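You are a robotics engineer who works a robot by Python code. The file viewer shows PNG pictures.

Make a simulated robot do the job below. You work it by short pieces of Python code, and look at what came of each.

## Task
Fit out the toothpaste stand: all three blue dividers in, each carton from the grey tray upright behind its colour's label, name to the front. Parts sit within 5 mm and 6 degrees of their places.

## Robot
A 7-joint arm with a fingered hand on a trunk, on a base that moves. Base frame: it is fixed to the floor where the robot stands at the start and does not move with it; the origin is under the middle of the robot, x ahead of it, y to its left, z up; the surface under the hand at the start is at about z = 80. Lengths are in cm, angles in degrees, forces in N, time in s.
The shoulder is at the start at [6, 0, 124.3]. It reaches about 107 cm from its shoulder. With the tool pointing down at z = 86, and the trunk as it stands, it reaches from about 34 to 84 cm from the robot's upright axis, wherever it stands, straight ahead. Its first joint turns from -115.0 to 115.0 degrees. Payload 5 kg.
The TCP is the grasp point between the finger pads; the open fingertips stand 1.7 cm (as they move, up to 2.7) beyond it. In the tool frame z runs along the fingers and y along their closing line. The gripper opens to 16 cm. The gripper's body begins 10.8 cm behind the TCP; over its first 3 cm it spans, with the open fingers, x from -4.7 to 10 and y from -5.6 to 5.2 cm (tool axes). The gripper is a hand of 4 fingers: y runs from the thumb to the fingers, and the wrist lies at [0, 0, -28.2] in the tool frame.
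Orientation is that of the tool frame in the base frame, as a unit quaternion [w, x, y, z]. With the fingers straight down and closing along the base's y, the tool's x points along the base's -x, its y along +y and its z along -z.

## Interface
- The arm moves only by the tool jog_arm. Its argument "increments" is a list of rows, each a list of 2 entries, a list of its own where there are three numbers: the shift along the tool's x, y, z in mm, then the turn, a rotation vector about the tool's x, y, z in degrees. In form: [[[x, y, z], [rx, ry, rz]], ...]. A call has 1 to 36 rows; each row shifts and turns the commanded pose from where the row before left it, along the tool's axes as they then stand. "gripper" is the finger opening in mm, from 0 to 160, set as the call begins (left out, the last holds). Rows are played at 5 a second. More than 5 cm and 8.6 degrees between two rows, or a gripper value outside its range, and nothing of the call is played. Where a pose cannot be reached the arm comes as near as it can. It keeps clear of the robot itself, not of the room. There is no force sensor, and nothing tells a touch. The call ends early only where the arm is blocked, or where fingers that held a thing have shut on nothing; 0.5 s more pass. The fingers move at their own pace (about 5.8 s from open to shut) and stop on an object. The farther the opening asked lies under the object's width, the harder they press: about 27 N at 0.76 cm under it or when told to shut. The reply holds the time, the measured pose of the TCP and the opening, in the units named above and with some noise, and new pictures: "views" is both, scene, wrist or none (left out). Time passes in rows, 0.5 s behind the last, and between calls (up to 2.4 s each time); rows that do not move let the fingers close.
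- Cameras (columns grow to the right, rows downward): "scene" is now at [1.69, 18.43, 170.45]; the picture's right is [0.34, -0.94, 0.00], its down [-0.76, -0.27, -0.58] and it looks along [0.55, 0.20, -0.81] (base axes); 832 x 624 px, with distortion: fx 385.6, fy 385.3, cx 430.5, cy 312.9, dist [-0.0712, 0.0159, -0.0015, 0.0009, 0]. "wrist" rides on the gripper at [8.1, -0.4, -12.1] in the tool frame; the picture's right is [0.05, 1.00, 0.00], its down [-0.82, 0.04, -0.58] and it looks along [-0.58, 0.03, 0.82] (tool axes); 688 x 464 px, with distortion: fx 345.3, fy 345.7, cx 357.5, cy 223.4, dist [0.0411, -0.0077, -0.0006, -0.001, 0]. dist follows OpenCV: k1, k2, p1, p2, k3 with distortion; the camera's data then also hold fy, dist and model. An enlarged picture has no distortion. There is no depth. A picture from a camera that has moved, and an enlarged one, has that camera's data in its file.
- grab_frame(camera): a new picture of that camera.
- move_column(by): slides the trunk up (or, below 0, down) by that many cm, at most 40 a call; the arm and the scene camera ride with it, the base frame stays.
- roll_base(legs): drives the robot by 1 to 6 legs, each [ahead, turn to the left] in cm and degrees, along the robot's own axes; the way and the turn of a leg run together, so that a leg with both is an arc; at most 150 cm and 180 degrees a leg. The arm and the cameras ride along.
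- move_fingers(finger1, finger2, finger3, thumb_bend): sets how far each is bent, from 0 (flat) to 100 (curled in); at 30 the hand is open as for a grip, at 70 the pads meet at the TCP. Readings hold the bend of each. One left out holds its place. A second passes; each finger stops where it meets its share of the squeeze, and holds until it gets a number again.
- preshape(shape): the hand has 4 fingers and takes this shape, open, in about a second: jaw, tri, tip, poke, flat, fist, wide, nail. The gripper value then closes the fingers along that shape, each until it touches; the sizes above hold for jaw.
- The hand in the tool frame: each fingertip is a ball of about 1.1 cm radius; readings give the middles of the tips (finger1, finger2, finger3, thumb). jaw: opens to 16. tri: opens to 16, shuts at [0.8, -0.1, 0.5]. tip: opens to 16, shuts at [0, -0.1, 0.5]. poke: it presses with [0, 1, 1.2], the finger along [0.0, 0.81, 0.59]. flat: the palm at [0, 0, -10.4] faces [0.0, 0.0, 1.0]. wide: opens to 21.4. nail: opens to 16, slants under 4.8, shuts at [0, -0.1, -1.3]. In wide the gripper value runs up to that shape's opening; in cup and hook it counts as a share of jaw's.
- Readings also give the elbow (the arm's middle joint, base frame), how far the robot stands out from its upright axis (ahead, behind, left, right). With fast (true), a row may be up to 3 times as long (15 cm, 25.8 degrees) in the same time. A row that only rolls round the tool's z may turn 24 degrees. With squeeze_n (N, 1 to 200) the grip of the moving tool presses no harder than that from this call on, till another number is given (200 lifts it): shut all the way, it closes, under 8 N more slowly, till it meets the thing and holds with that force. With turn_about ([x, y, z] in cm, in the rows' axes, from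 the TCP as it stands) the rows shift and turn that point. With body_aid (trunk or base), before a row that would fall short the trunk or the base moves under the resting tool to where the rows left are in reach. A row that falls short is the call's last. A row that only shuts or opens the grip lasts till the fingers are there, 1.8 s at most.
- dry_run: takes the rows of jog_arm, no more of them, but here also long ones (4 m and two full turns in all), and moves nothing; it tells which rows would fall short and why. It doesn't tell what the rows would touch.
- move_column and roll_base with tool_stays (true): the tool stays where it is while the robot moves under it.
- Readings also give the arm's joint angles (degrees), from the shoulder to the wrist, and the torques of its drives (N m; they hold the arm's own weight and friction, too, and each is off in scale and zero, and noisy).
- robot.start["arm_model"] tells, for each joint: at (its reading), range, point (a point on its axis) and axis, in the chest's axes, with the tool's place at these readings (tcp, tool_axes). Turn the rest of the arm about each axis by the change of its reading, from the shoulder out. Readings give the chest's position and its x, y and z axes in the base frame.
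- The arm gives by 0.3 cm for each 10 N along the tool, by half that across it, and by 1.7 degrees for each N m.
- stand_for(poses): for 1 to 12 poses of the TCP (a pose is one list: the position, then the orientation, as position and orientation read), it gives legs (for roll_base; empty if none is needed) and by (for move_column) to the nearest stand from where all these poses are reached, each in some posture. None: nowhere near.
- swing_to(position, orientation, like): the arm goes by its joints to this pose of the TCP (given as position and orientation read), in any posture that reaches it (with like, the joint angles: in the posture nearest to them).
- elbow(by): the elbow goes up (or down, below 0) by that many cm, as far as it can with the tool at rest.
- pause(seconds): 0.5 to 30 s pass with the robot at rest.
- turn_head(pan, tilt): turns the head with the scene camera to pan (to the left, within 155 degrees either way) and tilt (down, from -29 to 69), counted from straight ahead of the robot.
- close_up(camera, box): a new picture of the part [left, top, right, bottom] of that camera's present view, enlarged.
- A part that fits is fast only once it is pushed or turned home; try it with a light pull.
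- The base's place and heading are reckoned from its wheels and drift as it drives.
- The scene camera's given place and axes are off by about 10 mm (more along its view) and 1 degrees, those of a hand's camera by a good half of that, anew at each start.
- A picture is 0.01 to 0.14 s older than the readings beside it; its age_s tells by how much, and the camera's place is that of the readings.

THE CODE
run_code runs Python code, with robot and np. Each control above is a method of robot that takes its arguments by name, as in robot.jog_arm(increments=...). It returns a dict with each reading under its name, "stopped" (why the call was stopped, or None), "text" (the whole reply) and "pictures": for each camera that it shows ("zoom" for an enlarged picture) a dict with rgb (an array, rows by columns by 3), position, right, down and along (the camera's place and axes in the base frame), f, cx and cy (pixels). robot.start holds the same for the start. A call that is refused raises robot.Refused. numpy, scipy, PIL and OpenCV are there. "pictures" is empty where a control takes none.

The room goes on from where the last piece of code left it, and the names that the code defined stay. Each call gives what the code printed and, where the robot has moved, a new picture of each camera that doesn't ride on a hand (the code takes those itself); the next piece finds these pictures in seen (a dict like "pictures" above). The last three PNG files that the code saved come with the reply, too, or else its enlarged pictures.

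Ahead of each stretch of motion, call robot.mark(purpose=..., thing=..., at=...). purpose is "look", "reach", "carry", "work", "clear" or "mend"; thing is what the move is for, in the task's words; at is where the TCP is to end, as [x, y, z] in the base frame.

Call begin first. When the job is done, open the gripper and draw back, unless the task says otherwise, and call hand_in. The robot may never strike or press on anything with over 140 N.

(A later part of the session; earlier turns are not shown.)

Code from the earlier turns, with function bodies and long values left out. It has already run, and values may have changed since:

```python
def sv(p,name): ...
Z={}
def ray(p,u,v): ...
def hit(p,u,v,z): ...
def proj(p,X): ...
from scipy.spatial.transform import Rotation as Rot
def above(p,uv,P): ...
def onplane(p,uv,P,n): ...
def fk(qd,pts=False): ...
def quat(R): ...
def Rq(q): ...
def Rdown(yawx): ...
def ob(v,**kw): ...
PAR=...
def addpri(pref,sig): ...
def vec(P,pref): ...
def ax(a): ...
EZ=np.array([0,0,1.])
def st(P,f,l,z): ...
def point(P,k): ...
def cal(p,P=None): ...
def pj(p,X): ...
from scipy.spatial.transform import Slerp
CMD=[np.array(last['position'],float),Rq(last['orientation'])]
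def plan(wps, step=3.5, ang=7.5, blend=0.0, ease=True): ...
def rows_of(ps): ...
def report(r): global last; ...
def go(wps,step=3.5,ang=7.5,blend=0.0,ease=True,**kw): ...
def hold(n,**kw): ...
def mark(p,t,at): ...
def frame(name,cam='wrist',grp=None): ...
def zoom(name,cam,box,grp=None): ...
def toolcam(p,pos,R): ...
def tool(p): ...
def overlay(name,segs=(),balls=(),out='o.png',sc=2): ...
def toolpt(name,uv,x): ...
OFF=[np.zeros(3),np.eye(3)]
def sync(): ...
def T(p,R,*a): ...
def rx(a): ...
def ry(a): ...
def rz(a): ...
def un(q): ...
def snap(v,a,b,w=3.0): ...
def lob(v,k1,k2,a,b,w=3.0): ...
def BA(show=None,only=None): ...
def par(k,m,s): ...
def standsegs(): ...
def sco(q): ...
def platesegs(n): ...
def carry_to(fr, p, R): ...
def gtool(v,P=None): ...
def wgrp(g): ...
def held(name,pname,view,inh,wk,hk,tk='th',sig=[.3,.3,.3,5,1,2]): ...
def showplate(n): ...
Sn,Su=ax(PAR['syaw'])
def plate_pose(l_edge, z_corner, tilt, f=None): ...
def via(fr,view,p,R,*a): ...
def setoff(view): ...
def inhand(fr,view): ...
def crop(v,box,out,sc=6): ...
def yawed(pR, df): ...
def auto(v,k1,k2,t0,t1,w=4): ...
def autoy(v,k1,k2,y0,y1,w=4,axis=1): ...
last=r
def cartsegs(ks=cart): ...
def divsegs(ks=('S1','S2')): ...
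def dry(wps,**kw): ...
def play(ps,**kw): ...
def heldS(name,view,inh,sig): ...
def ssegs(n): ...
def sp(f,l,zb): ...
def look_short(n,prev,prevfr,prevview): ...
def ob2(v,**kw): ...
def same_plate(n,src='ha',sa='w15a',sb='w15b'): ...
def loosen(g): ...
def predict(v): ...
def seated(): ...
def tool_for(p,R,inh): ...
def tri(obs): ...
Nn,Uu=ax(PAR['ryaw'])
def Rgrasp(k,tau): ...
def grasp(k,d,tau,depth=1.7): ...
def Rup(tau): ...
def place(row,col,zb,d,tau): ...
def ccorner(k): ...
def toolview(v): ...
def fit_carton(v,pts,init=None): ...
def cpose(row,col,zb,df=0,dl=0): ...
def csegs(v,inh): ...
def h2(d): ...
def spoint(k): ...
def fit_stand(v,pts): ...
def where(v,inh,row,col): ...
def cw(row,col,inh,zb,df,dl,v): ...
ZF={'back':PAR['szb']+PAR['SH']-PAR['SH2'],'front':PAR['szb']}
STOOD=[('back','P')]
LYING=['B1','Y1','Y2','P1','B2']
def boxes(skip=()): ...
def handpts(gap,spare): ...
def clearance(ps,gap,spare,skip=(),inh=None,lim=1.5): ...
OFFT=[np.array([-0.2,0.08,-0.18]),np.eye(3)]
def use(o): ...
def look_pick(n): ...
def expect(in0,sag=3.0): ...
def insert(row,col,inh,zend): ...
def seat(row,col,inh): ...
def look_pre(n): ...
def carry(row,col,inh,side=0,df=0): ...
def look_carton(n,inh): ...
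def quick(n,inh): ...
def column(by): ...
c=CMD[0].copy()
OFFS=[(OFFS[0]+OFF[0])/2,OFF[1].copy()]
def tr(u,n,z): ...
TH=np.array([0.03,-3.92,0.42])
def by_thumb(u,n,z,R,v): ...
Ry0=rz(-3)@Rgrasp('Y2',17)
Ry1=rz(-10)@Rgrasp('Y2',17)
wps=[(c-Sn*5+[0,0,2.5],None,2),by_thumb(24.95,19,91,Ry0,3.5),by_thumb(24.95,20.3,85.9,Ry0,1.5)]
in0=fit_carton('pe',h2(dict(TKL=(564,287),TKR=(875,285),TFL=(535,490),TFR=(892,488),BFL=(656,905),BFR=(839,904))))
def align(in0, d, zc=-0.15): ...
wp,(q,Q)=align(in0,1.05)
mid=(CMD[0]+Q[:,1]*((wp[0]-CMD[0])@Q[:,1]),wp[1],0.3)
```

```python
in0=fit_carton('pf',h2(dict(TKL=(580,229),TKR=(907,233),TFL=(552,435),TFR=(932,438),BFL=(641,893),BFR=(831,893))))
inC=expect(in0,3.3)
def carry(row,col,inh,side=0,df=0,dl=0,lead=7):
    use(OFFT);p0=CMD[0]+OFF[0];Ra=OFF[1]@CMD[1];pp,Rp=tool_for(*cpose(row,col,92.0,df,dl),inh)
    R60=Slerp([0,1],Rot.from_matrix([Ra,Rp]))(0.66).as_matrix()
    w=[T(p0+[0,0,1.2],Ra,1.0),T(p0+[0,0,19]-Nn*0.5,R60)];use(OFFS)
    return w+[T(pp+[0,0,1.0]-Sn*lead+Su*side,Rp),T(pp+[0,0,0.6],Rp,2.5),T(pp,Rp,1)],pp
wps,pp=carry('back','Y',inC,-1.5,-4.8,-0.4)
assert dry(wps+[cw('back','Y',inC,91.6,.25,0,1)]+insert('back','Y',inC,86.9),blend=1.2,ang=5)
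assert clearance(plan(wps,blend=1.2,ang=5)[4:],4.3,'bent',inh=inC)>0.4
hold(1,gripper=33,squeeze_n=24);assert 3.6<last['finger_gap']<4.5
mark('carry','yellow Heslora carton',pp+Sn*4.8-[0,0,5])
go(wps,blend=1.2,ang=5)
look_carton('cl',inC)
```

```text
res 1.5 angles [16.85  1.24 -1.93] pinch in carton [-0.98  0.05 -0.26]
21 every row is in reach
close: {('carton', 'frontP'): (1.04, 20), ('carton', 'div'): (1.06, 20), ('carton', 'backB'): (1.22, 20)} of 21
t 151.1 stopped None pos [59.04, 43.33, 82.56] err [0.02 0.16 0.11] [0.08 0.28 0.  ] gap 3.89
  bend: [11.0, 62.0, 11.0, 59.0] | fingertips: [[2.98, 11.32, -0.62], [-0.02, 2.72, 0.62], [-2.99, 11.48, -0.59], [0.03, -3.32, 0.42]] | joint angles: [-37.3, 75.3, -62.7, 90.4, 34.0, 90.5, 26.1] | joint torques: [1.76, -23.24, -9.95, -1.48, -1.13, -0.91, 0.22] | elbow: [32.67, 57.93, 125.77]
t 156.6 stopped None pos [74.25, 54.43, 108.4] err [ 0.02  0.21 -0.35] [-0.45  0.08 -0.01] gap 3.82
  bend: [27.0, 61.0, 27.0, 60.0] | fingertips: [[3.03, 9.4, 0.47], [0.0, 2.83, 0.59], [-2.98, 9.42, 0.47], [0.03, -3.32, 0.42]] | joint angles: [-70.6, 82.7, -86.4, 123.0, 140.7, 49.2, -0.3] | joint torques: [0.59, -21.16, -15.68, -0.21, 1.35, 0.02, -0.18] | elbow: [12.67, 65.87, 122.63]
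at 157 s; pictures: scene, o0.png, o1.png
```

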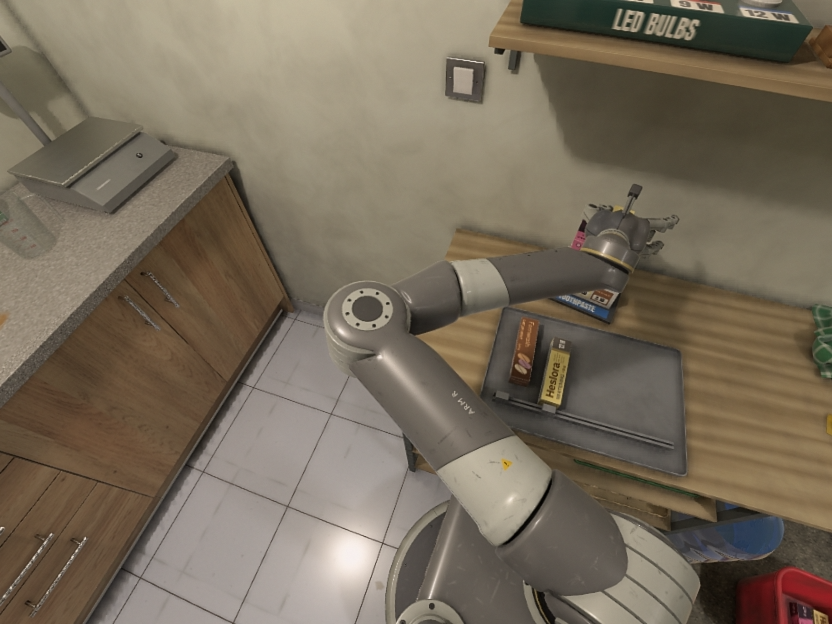

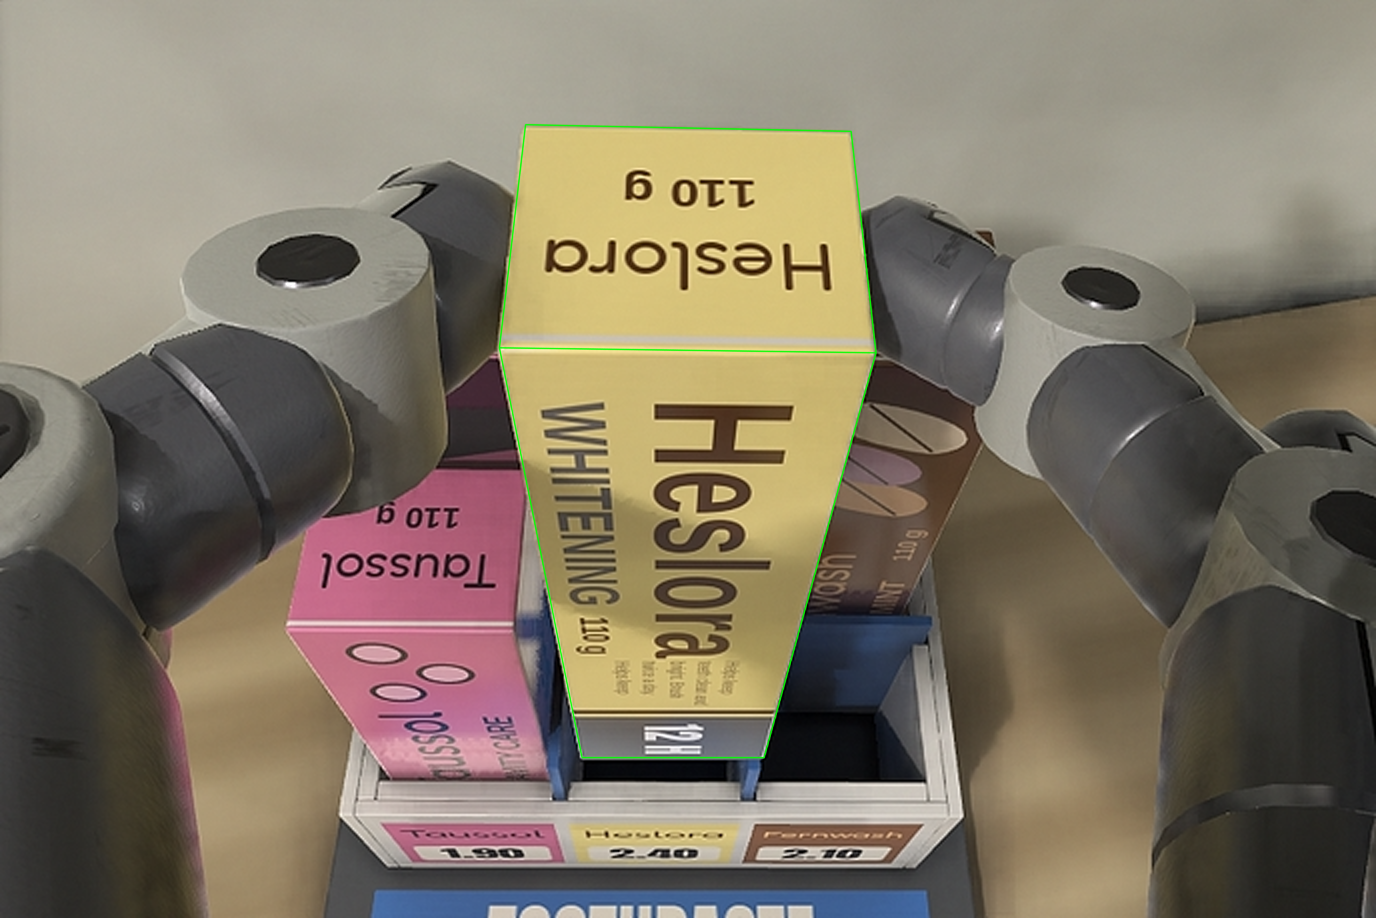

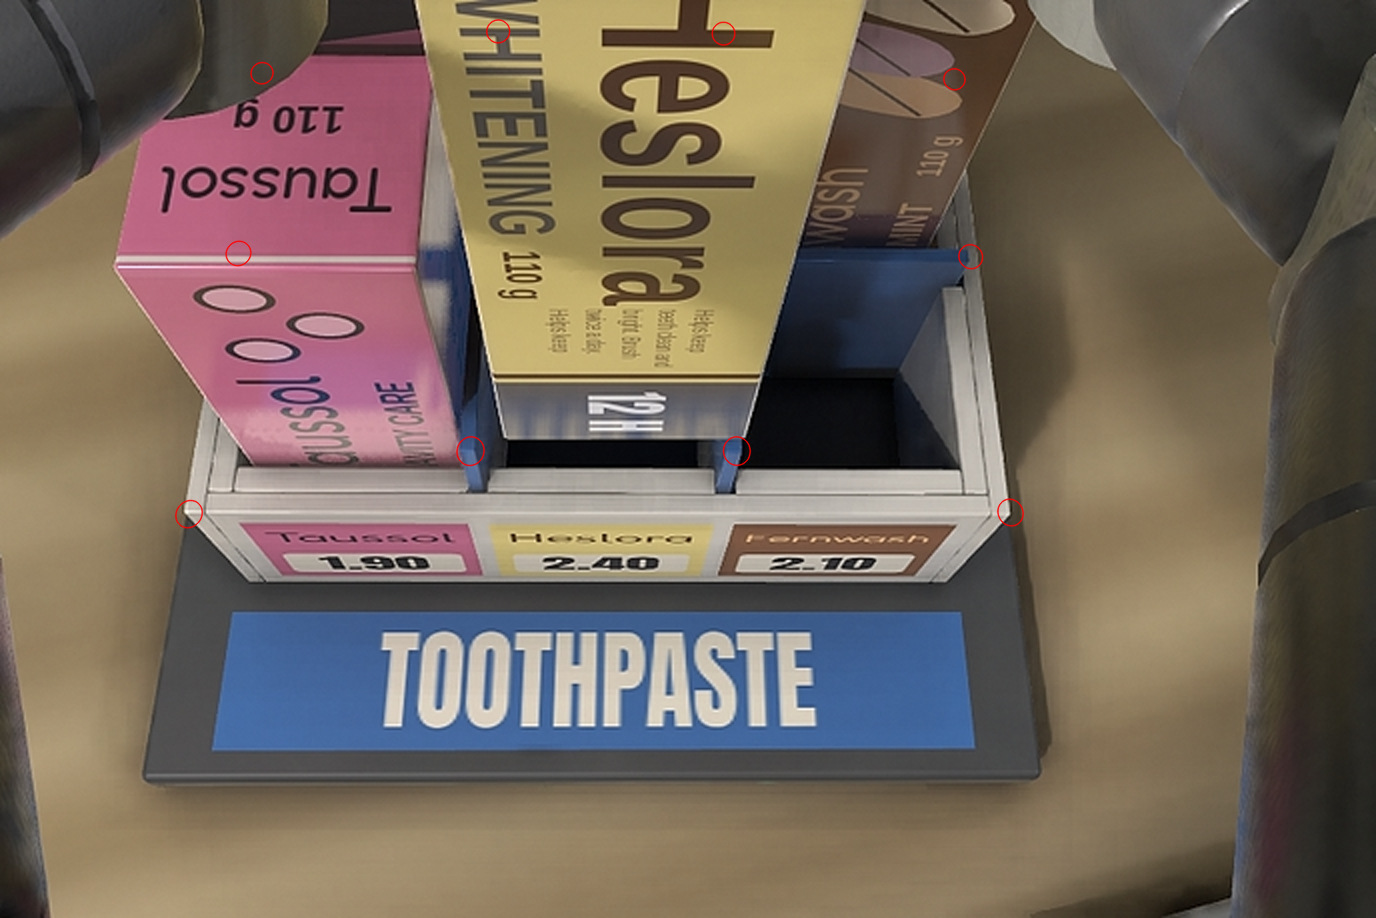

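```python
inC=fit_carton('cl',h2(dict(TKL=(524,125),TKR=(850,132),TFL=(499,348),TFR=(875,353),BFL=(579,757),BFR=(763,757))))
fit_stand('cl2',h2(dict(LR=(967,255),D2F=(733,449),D1F=(467,449),FL=(185,511),FR=(1010,513),FLb=(249,581),FRb=(947,582))));where('cl2',inC,'back','Y')
wps=[cw('back','Y',inC,91.7,-4.0,0.03,.5),cw('back','Y',inC,91.3,.2,0.03,1.0)]
assert dry(wps+insert('back','Y',inC,86.9));clearance(plan(wps),4.3,'bent',inh=inC,lim=2)
go(wps)
look_carton('cm',inC)
```

```text
res 0.5 angles [20.17  1.43 -1.49] pinch in carton [-0.97 -0.04 -0.25]
stand res [ 1.   0.6  0.6  0.6 -0.   0.4 -0.4  0.8 -0.8 -0.1 -0.  -0.7 -0.4 -1.7]
off [-0.4   0.18 -0.46] [-0.14  0.24  0.23]
top [-4.82 -0.39 21.15]
bottom [-4.78 -0.4   3.94]
turn [ 0.18  0.15 -0.03]
18 every row is in reach
close: {('carton', 'div'): (0.36, 7), ('carton', 'backP'): (0.61, 7), ('carton', 'backB'): (0.66, 2), ('carton', 'frontP'): (0.61, 5)} of 8
t 158.6 stopped None pos [79.01, 55.8, 107.75] err [-0.04  0.07 -0.42] [-0.52  0.08  0.27] gap 3.82
  bend: [27.0, 61.0, 27.0, 60.0] | fingertips: [[3.03, 9.4, 0.47], [0.0, 2.83, 0.59], [-2.98, 9.42, 0.47], [0.03, -3.32, 0.42]] | joint angles: [-64.7, 83.2, -85.0, 114.1, 141.1, 45.8, 1.9] | joint torques: [0.75, -23.18, -15.61, -0.5, 1.36, -0.24, 0.03] | elbow: [16.52, 65.59, 122.02]
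at 159 s; pictures: scene, o0.png, o1.png
```

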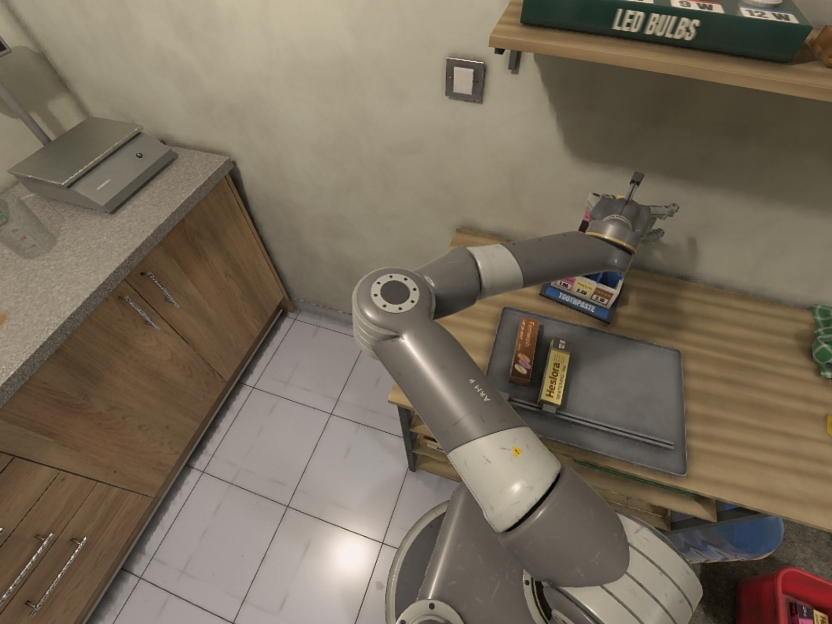

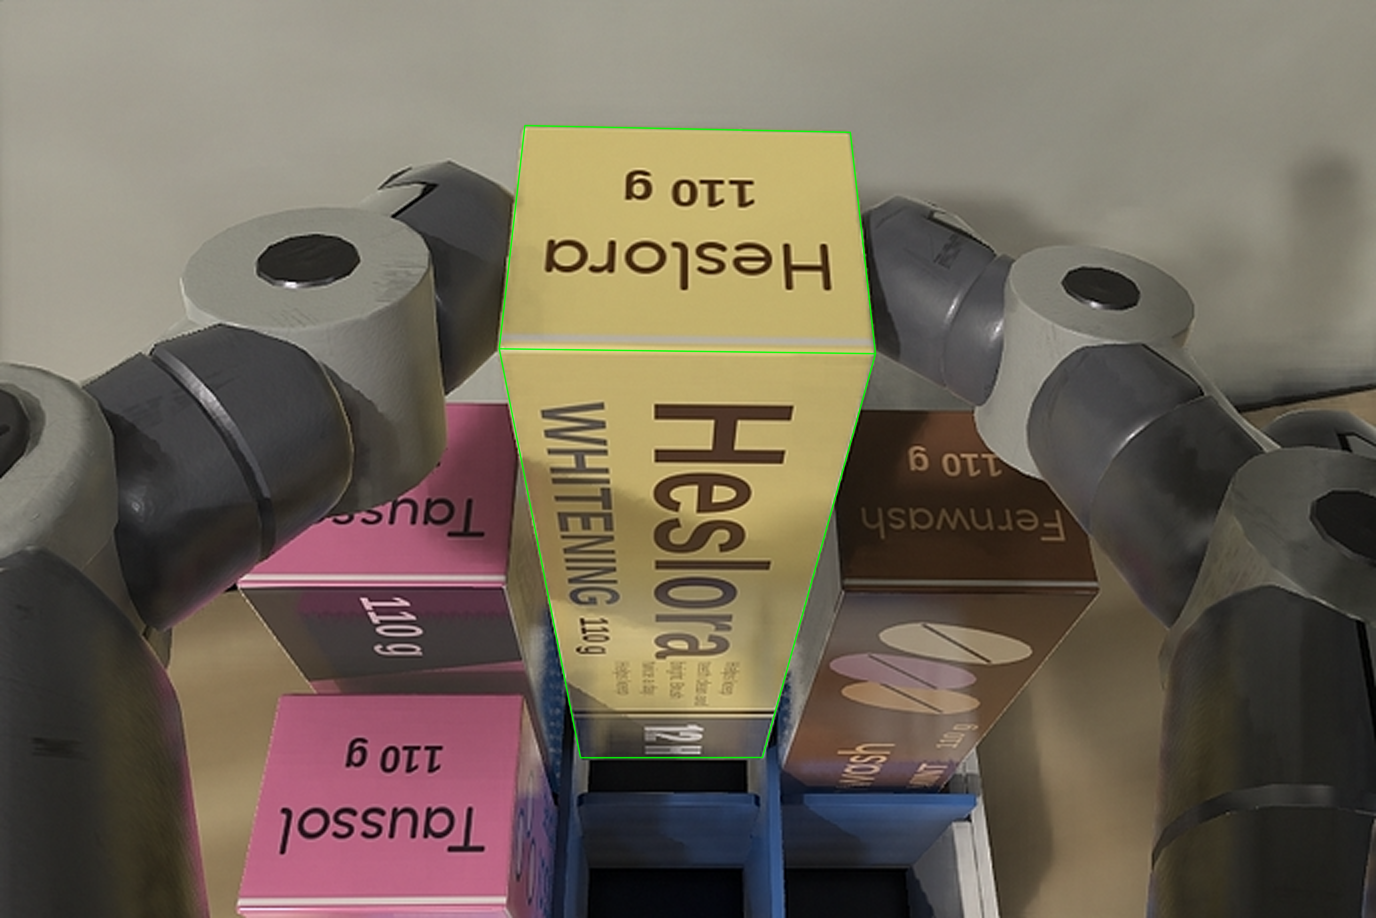

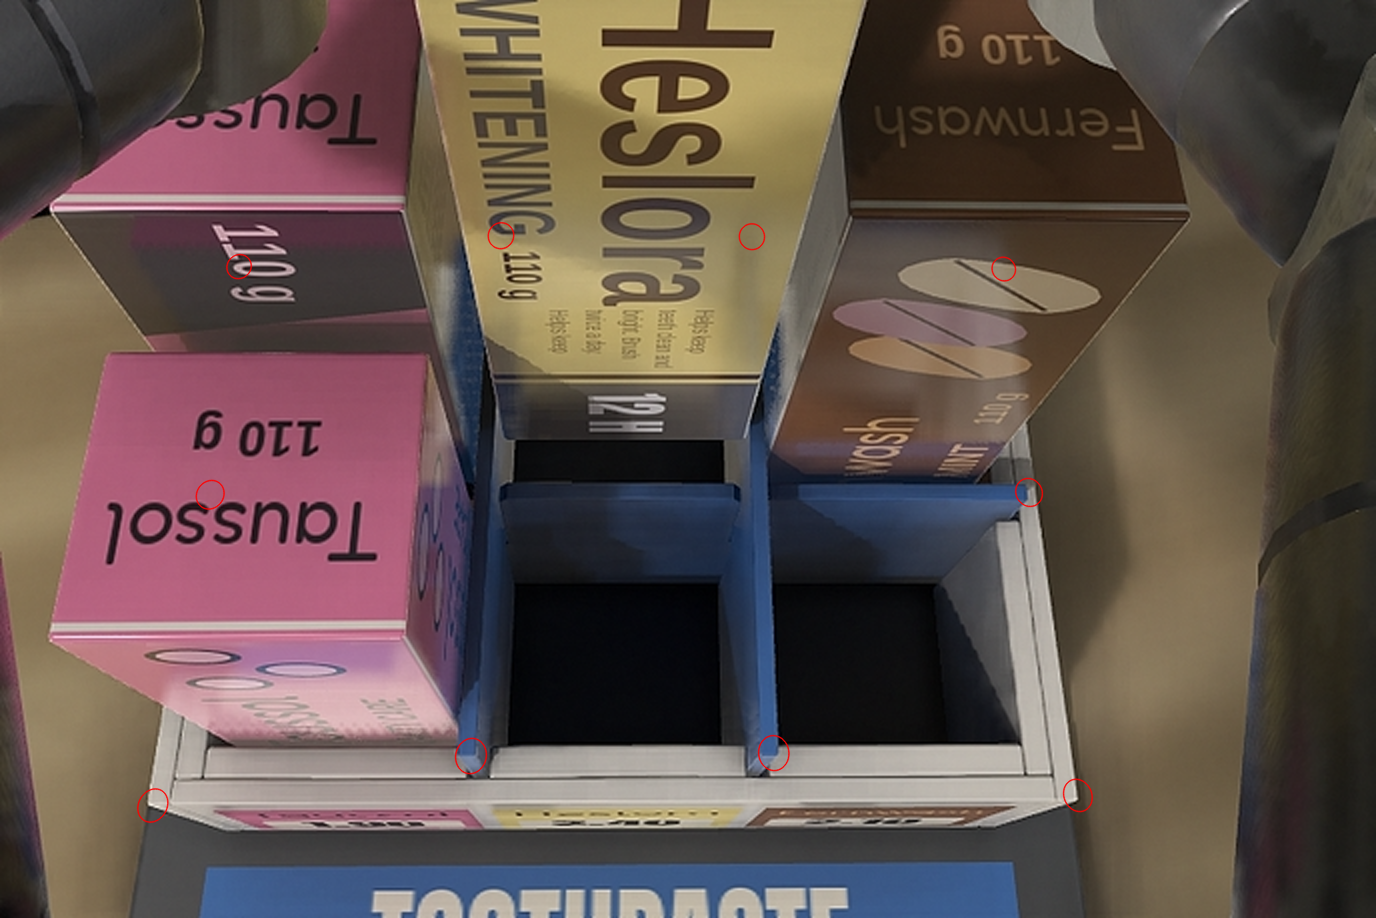

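```python
fit_stand('cm2',h2(dict(LR=(1027,492),D2F=(769,754),D1F=(467,755),FL=(148,803),FR=(1078,799),FLb=(221,829),FRb=(998,828))));where('cm2',inC,'back','Y')
for nm,uv in (('pink',(402,210)),('brown',(851,218))): print(nm,sco(onplane(cal(Z['cm2']),(uv[0]/2,uv[1]/2),st(PAR,0,0,ZF['back']+PAR['CL']),EZ)))
ze=87.0
wps=[cw('back','Y',inC,91.1,.2,.07,.15),cw('back','Y',inC,90.5,.2,.07,.3),cw('back','Y',inC,89.0,.2,.05,.6),cw('back','Y',inC,88.3,-.04,.04,.3),cw('back','Y',inC,ze,-.04,.04,.35)]
assert dry(wps);clearance(plan(wps),4.0,'bent',lim=2);clearance(plan(wps),5.3,'bent',lim=2)
go(wps[:2]);quick('cn',inC)
```

```text
stand res [ 0.8  1.   1.   0.1 -0.4  0.3 -1.   0.7 -0.7  0.   1.4 -0.1 -1.1 -2.1]
off [-0.43  0.18 -0.6 ] [-0.23  0.01  0.47]
top [ 0.17  0.04 20.42]
bottom [0.23 0.   3.2 ]
turn [ 0.25  0.2  -0.14]
pink [ 0.36  2.84 13.76]
brown [ 0.31 -2.68 13.76]
13 every row is in reach
close: {('f3', 'backB'): (1.14, 12), ('f2', 'backB'): (0.29, 12), ('th', 'backP'): (0.28, 12)} of 13
close: {('f3', 'backB'): (1.14, 12), ('f2', 'backB'): (0.28, 12), ('th', 'backP'): (0.29, 12)} of 13
t 159.8 stopped None pos [79.21, 56.05, 107.31] err [ 0.14  0.29 -0.2 ] [-0.22  0.12  0.1 ] gap 3.82
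  bend: [27.0, 61.0, 27.0, 60.0] | fingertips: [[3.03, 9.4, 0.47], [0.0, 2.83, 0.59], [-2.98, 9.42, 0.47], [0.03, -3.32, 0.42]] | joint angles: [-64.5, 83.3, -84.5, 113.6, 141.4, 45.0, 2.7] | joint torques: [0.77, -22.48, -16.13, -0.72, 1.09, -0.16, -0.18] | elbow: [16.73, 65.74, 122.02]
at 160 s; pictures: scene, cn.png, o0.png
```

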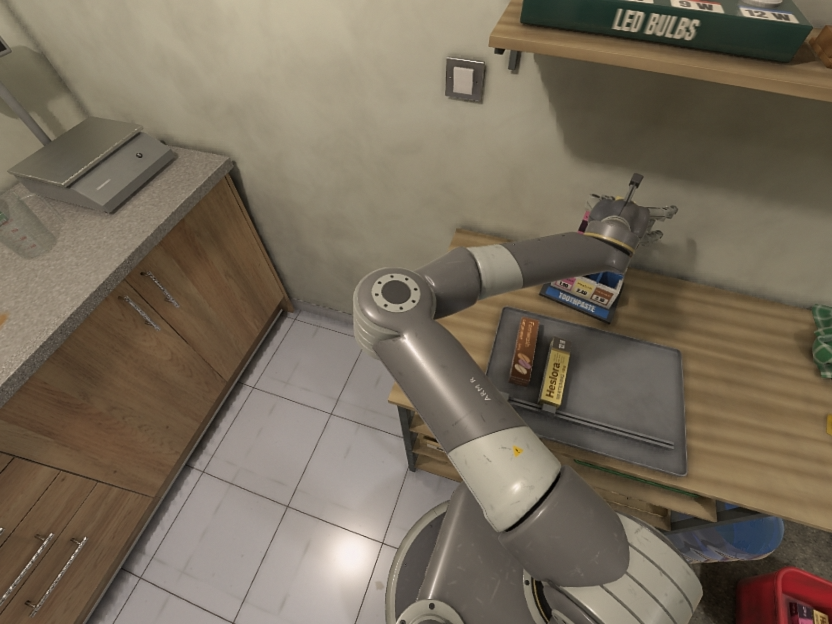

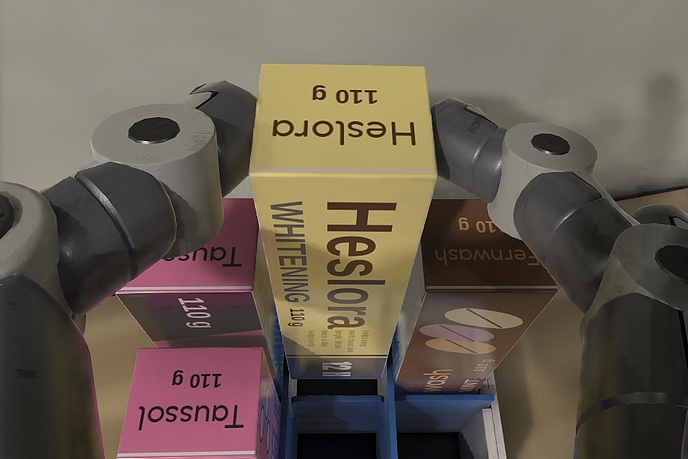

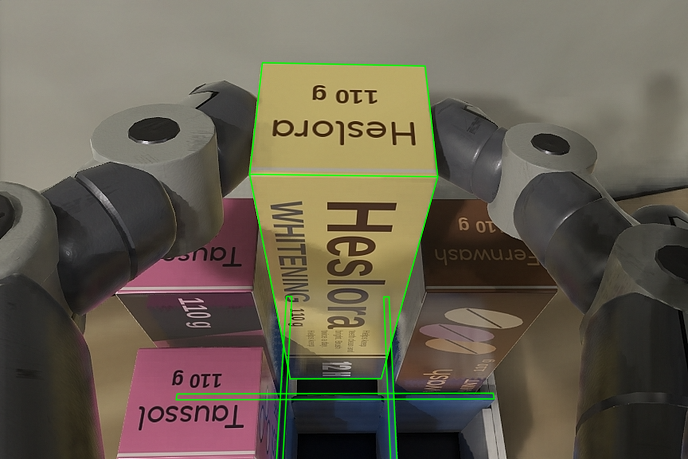

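```python
look_carton('co',inC);zoom('co3','wrist',[290,320,410,400],'Wco');
```

```text
at 160 s; pictures: o0.png, o1.png, co3.png
```

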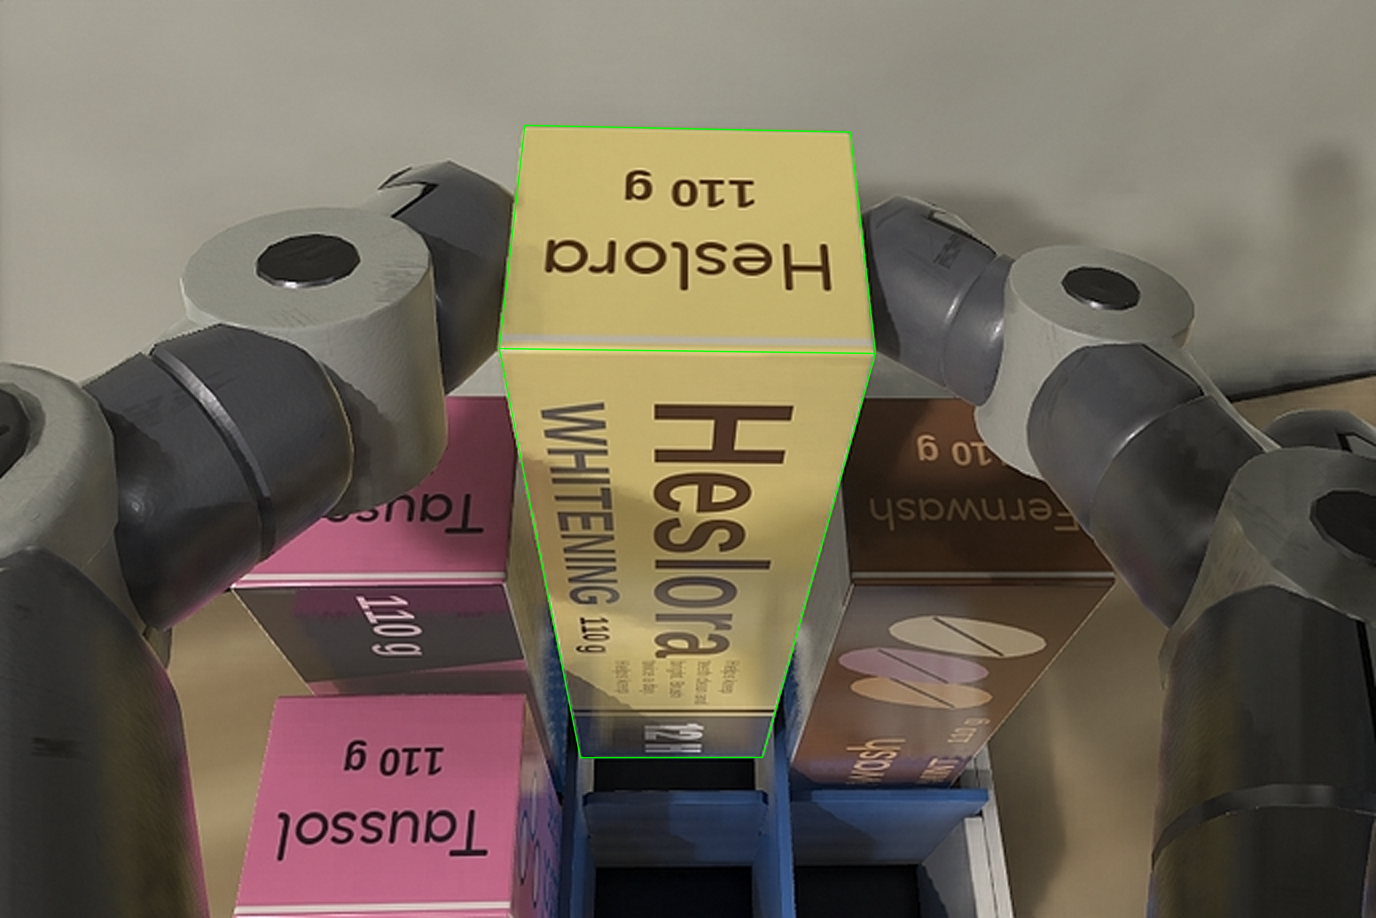

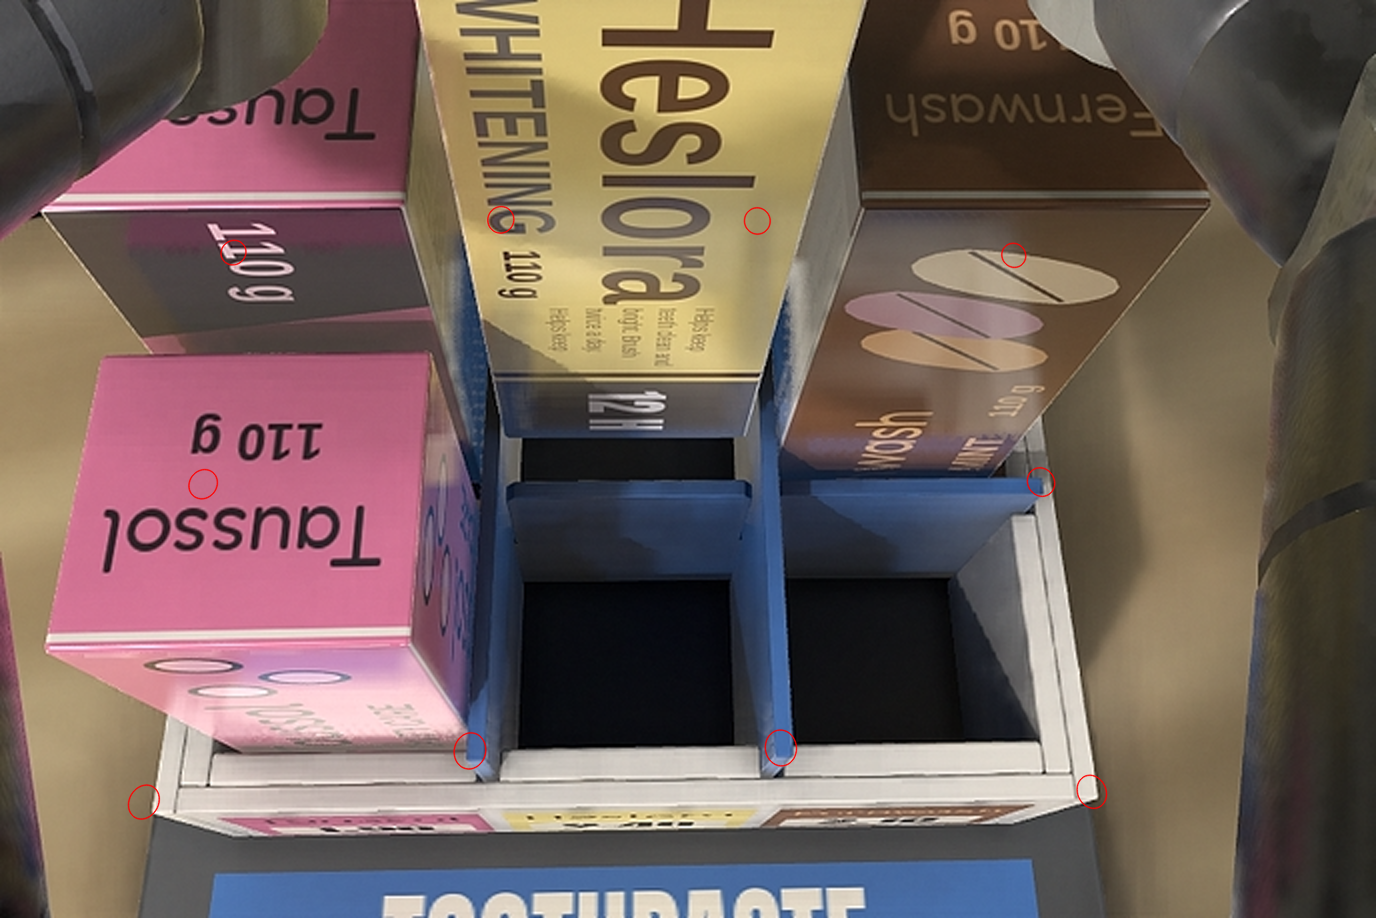

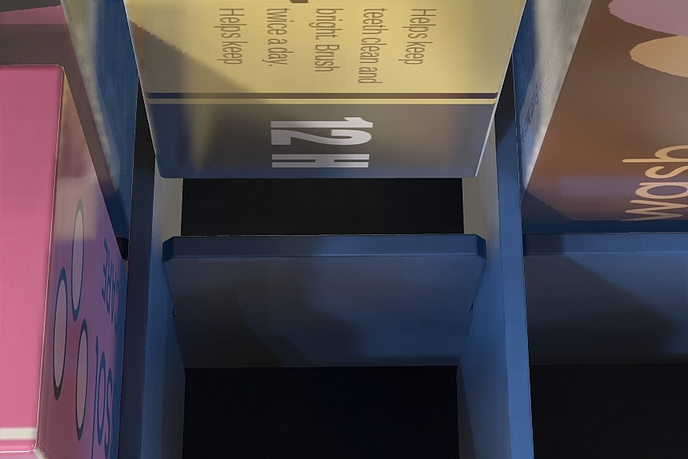

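```python
fit_stand('co2',h2(dict(LR=(1041,486),D2F=(782,756),D1F=(476,760),FL=(150,813),FR=(1098,798),FLb=(226,838),FRb=(1012,827))));where('co2',inC,'back','Y')
ze=86.9
wps=[cw('back','Y',inC,89.0,.18,.02,.6),cw('back','Y',inC,88.3,-.04,.02,.3),cw('back','Y',inC,ze,-.04,.02,.35)]
assert dry(wps);clearance(plan(wps),4.0,'bent',lim=2)
go(wps);look_carton('cp',inC)
```

```text
stand res [ 1.   1.2  1.4  0.1 -0.9  0.4 -1.   0.3 -1.2  0.2  1.  -0.7 -0.2 -1.7]
off [-0.37  0.22 -0.48] [-0.11 -0.16  0.23]
top [ 0.27  0.09 19.88]
bottom [0.33 0.12 2.67]
turn [-0.24  0.19  0.08]
11 every row is in reach
close: {('f3', 'backB'): (1.16, 10), ('f2', 'backB'): (0.19, 10), ('th', 'backP'): (0.18, 10)} of 11
t 162.3 stopped None pos [78.82, 55.85, 103.5] err [ 0.04  0.23 -0.29] [-0.09 -0.12 -0.13] gap 3.82
  bend: [27.0, 61.0, 27.0, 60.0] | fingertips: [[3.03, 9.4, 0.47], [0.0, 2.83, 0.59], [-2.98, 9.42, 0.47], [0.03, -3.32, 0.42]] | joint angles: [-64.8, 88.2, -82.4, 113.9, 146.9, 45.6, 2.1] | joint torques: [0.51, -23.12, -15.99, 0.91, 1.17, -0.08, -0.09] | elbow: [16.44, 65.79, 118.61]
at 162 s; pictures: scene, o0.png, o1.png
```

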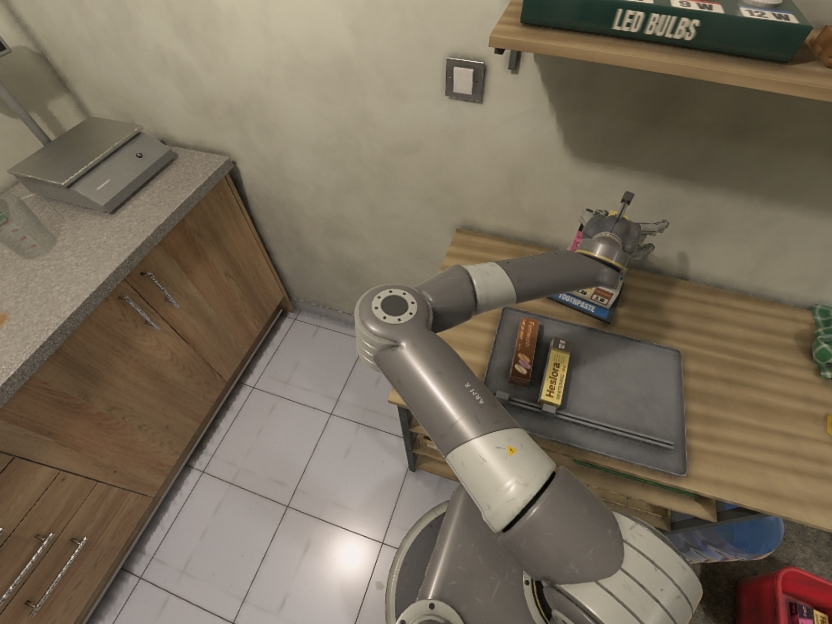

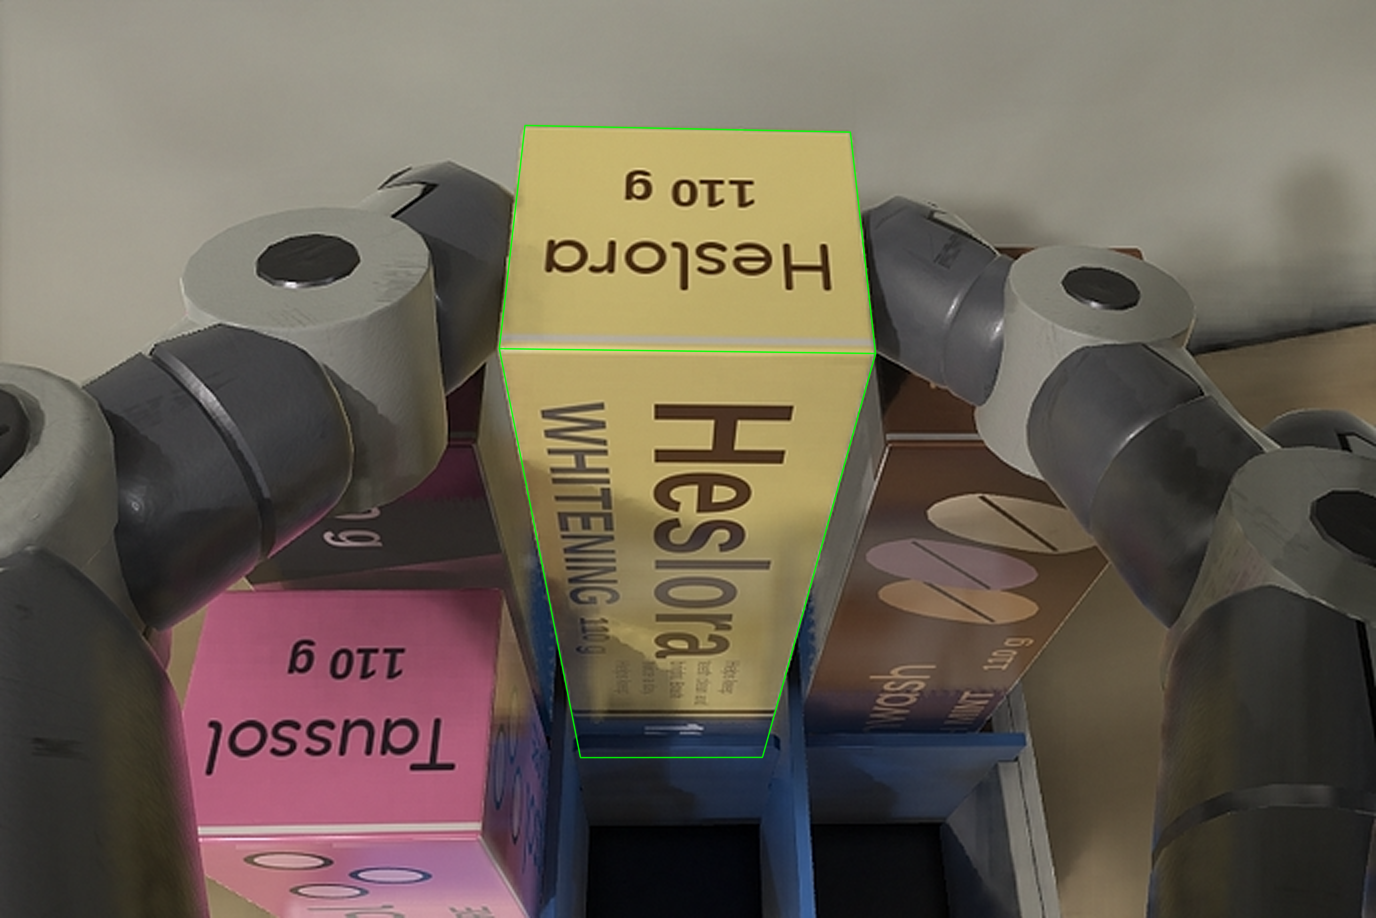

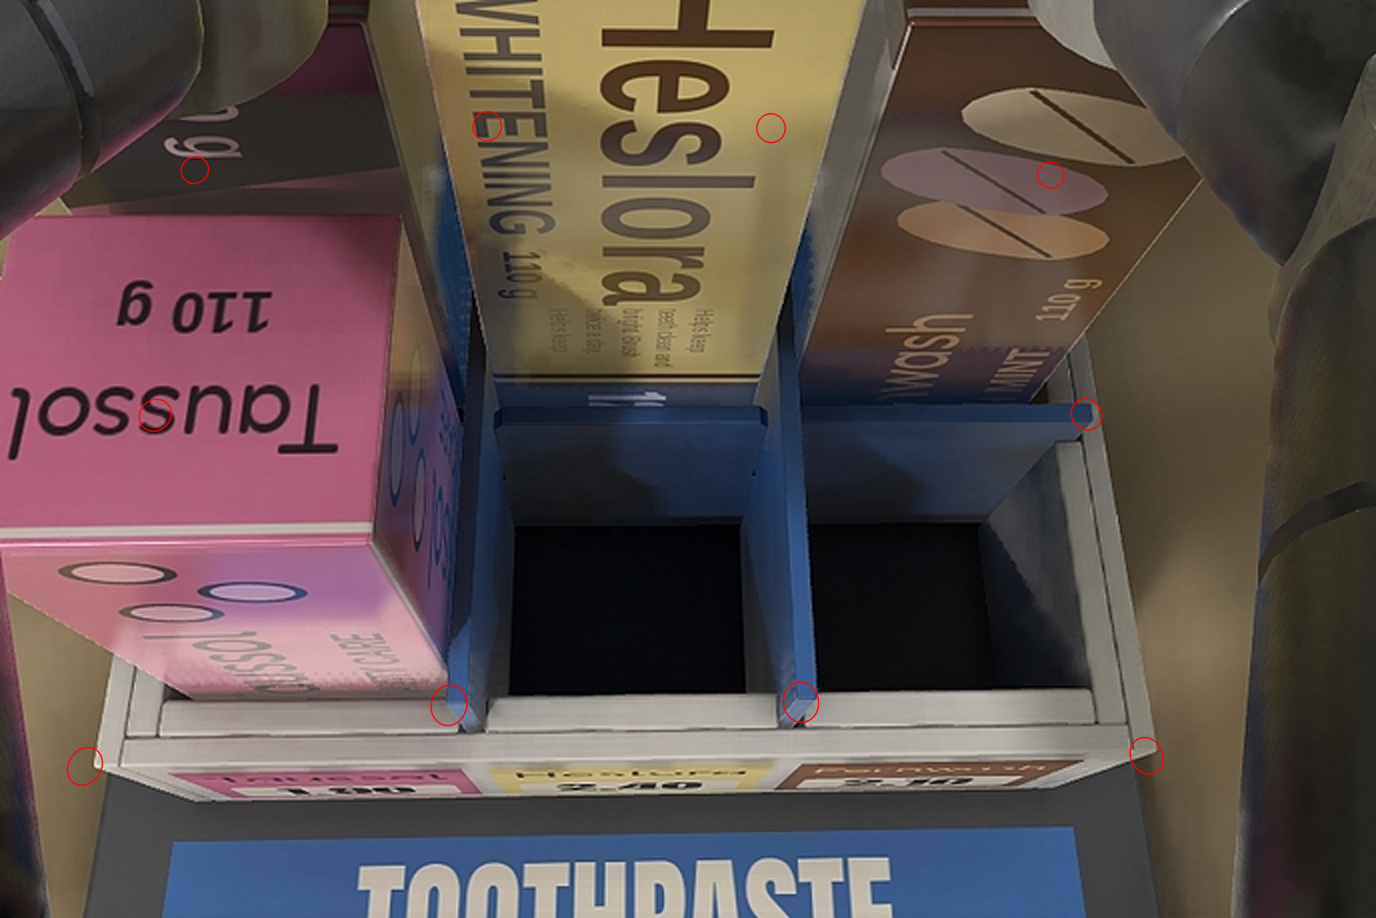

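```python
c=CMD[0].copy();OFFS=[(OFFS[0]+OFF[0])/2,Rot.from_rotvec(np.radians([-.12,.2,.2])).as_matrix()]
mark('clear','yellow Heslora carton',c-Sn*9+[0,0,1])
hold(1,gripper=53);assert last['finger_gap']>4.9
zoom('cq','wrist',[130,100,570,464],'Wcq')
STOOD.append(('back','Y'));use(OFFT)
g,Rg=grasp('B1',1.4,23,1.7)
wps=[(c-Sn*9+[0,0,1.2],None,2.5),T(g+[0,0,10]-Nn*1.5,Rg),T(g+[0,0,4.0],Rg,1.5)]
w_dn=[T(g,Rg,1.0)]
print(dry(wps+w_dn,blend=1.2,ang=6));clearance(plan(wps+w_dn,blend=1.2,ang=6)[1:],5.3,'flat',lim=2.5)
for nm,t in(('flat',(12.4,-1.45)),('b12',(11.2,-.5)),('b27',(9.45,.5))): print(nm,[un(g+Rg@np.array([x,*t])) for x in(3,-3)])
```

```text
t 163.8 stopped None pos [78.91, 55.71, 103.5] err [ 0.13  0.09 -0.29] [-0.41  0.34 -0.33] gap 5.31
  bend: [4.0, 57.0, 1.0, 57.0] | fingertips: [[2.99, 12.09, -1.11], [0.07, 3.72, 0.56], [-3.02, 12.39, -1.36], [-0.03, -3.94, 0.33]] | joint angles: [-64.6, 87.7, -82.3, 113.7, 146.0, 45.5, 2.2] | joint torques: [0.76, -21.86, -15.52, 0.75, 0.89, -0.07, -0.17] | elbow: [16.63, 65.74, 118.97]
30 every row is in reach
True
close: {('f2', 'backB'): (0.8, 0), ('f2', 'backY'): (1.56, 0), ('th', 'backP'): (0.8, 0), ('th', 'backY'): (1.25, 0), ('th', 'B1'): (0.37, 25), ('f2', 'B1'): (0.47, 25), ('f2', 'Y1'): (1.98, 28), ('f3', 'Y1'): (1.42, 28)} of 29
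flat [array([23.4 , 24.98, 82.97]), array([23.26, 19.46, 85.31])]
b12 [array([24.56, 24.56, 82.06]), array([24.42, 19.04, 84.4 ])]
b27 [array([26.27, 24.1 , 81.08]), array([26.13, 18.58, 83.43])]
at 164 s; pictures: scene, cq.png
```

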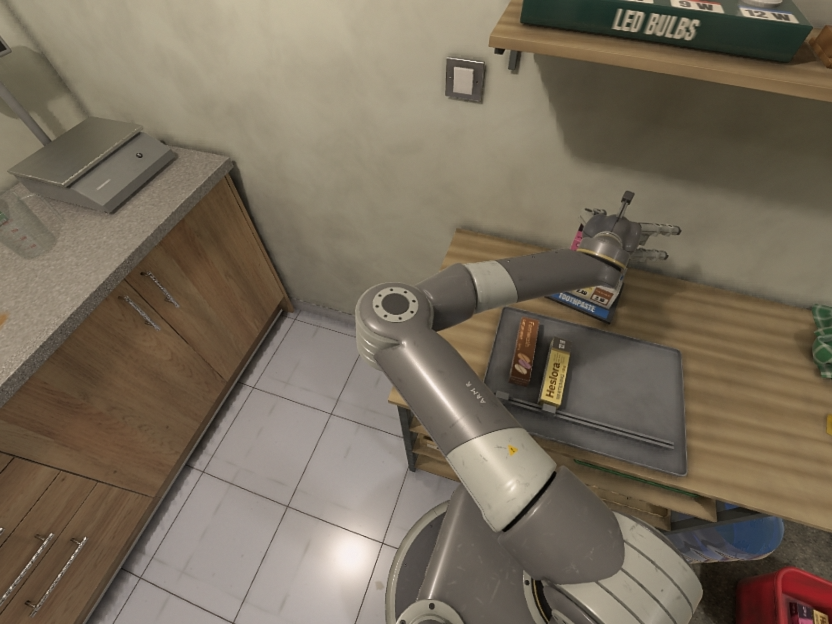

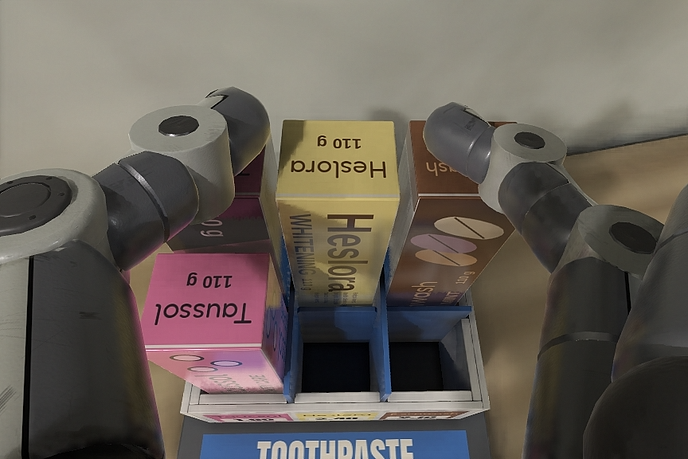

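```python
mark('reach','second brown Fernwash carton',g)
go(wps+w_dn,blend=1.2,ang=6)
look_pick('pg')
```

```text
t 170.0 stopped None pos [54.6, 59.38, 82.6] err [-0.03  0.02 -0.01] [-0.37  0.19  0.04] gap 5.31
  bend: [2.0, 57.0, 1.0, 57.0] | fingertips: [[3.03, 12.39, -1.48], [0.07, 3.72, 0.56], [-3.0, 12.5, -1.56], [-0.03, -3.94, 0.33]] | joint angles: [-43.5, 75.1, -53.9, 74.4, 21.3, 98.9, 39.3] | joint torques: [0.58, -28.97, -8.93, -3.5, -0.48, -0.19, 0.17] | elbow: [29.28, 60.09, 125.74]
at 170 s; pictures: scene, pg.png, o0.png
```

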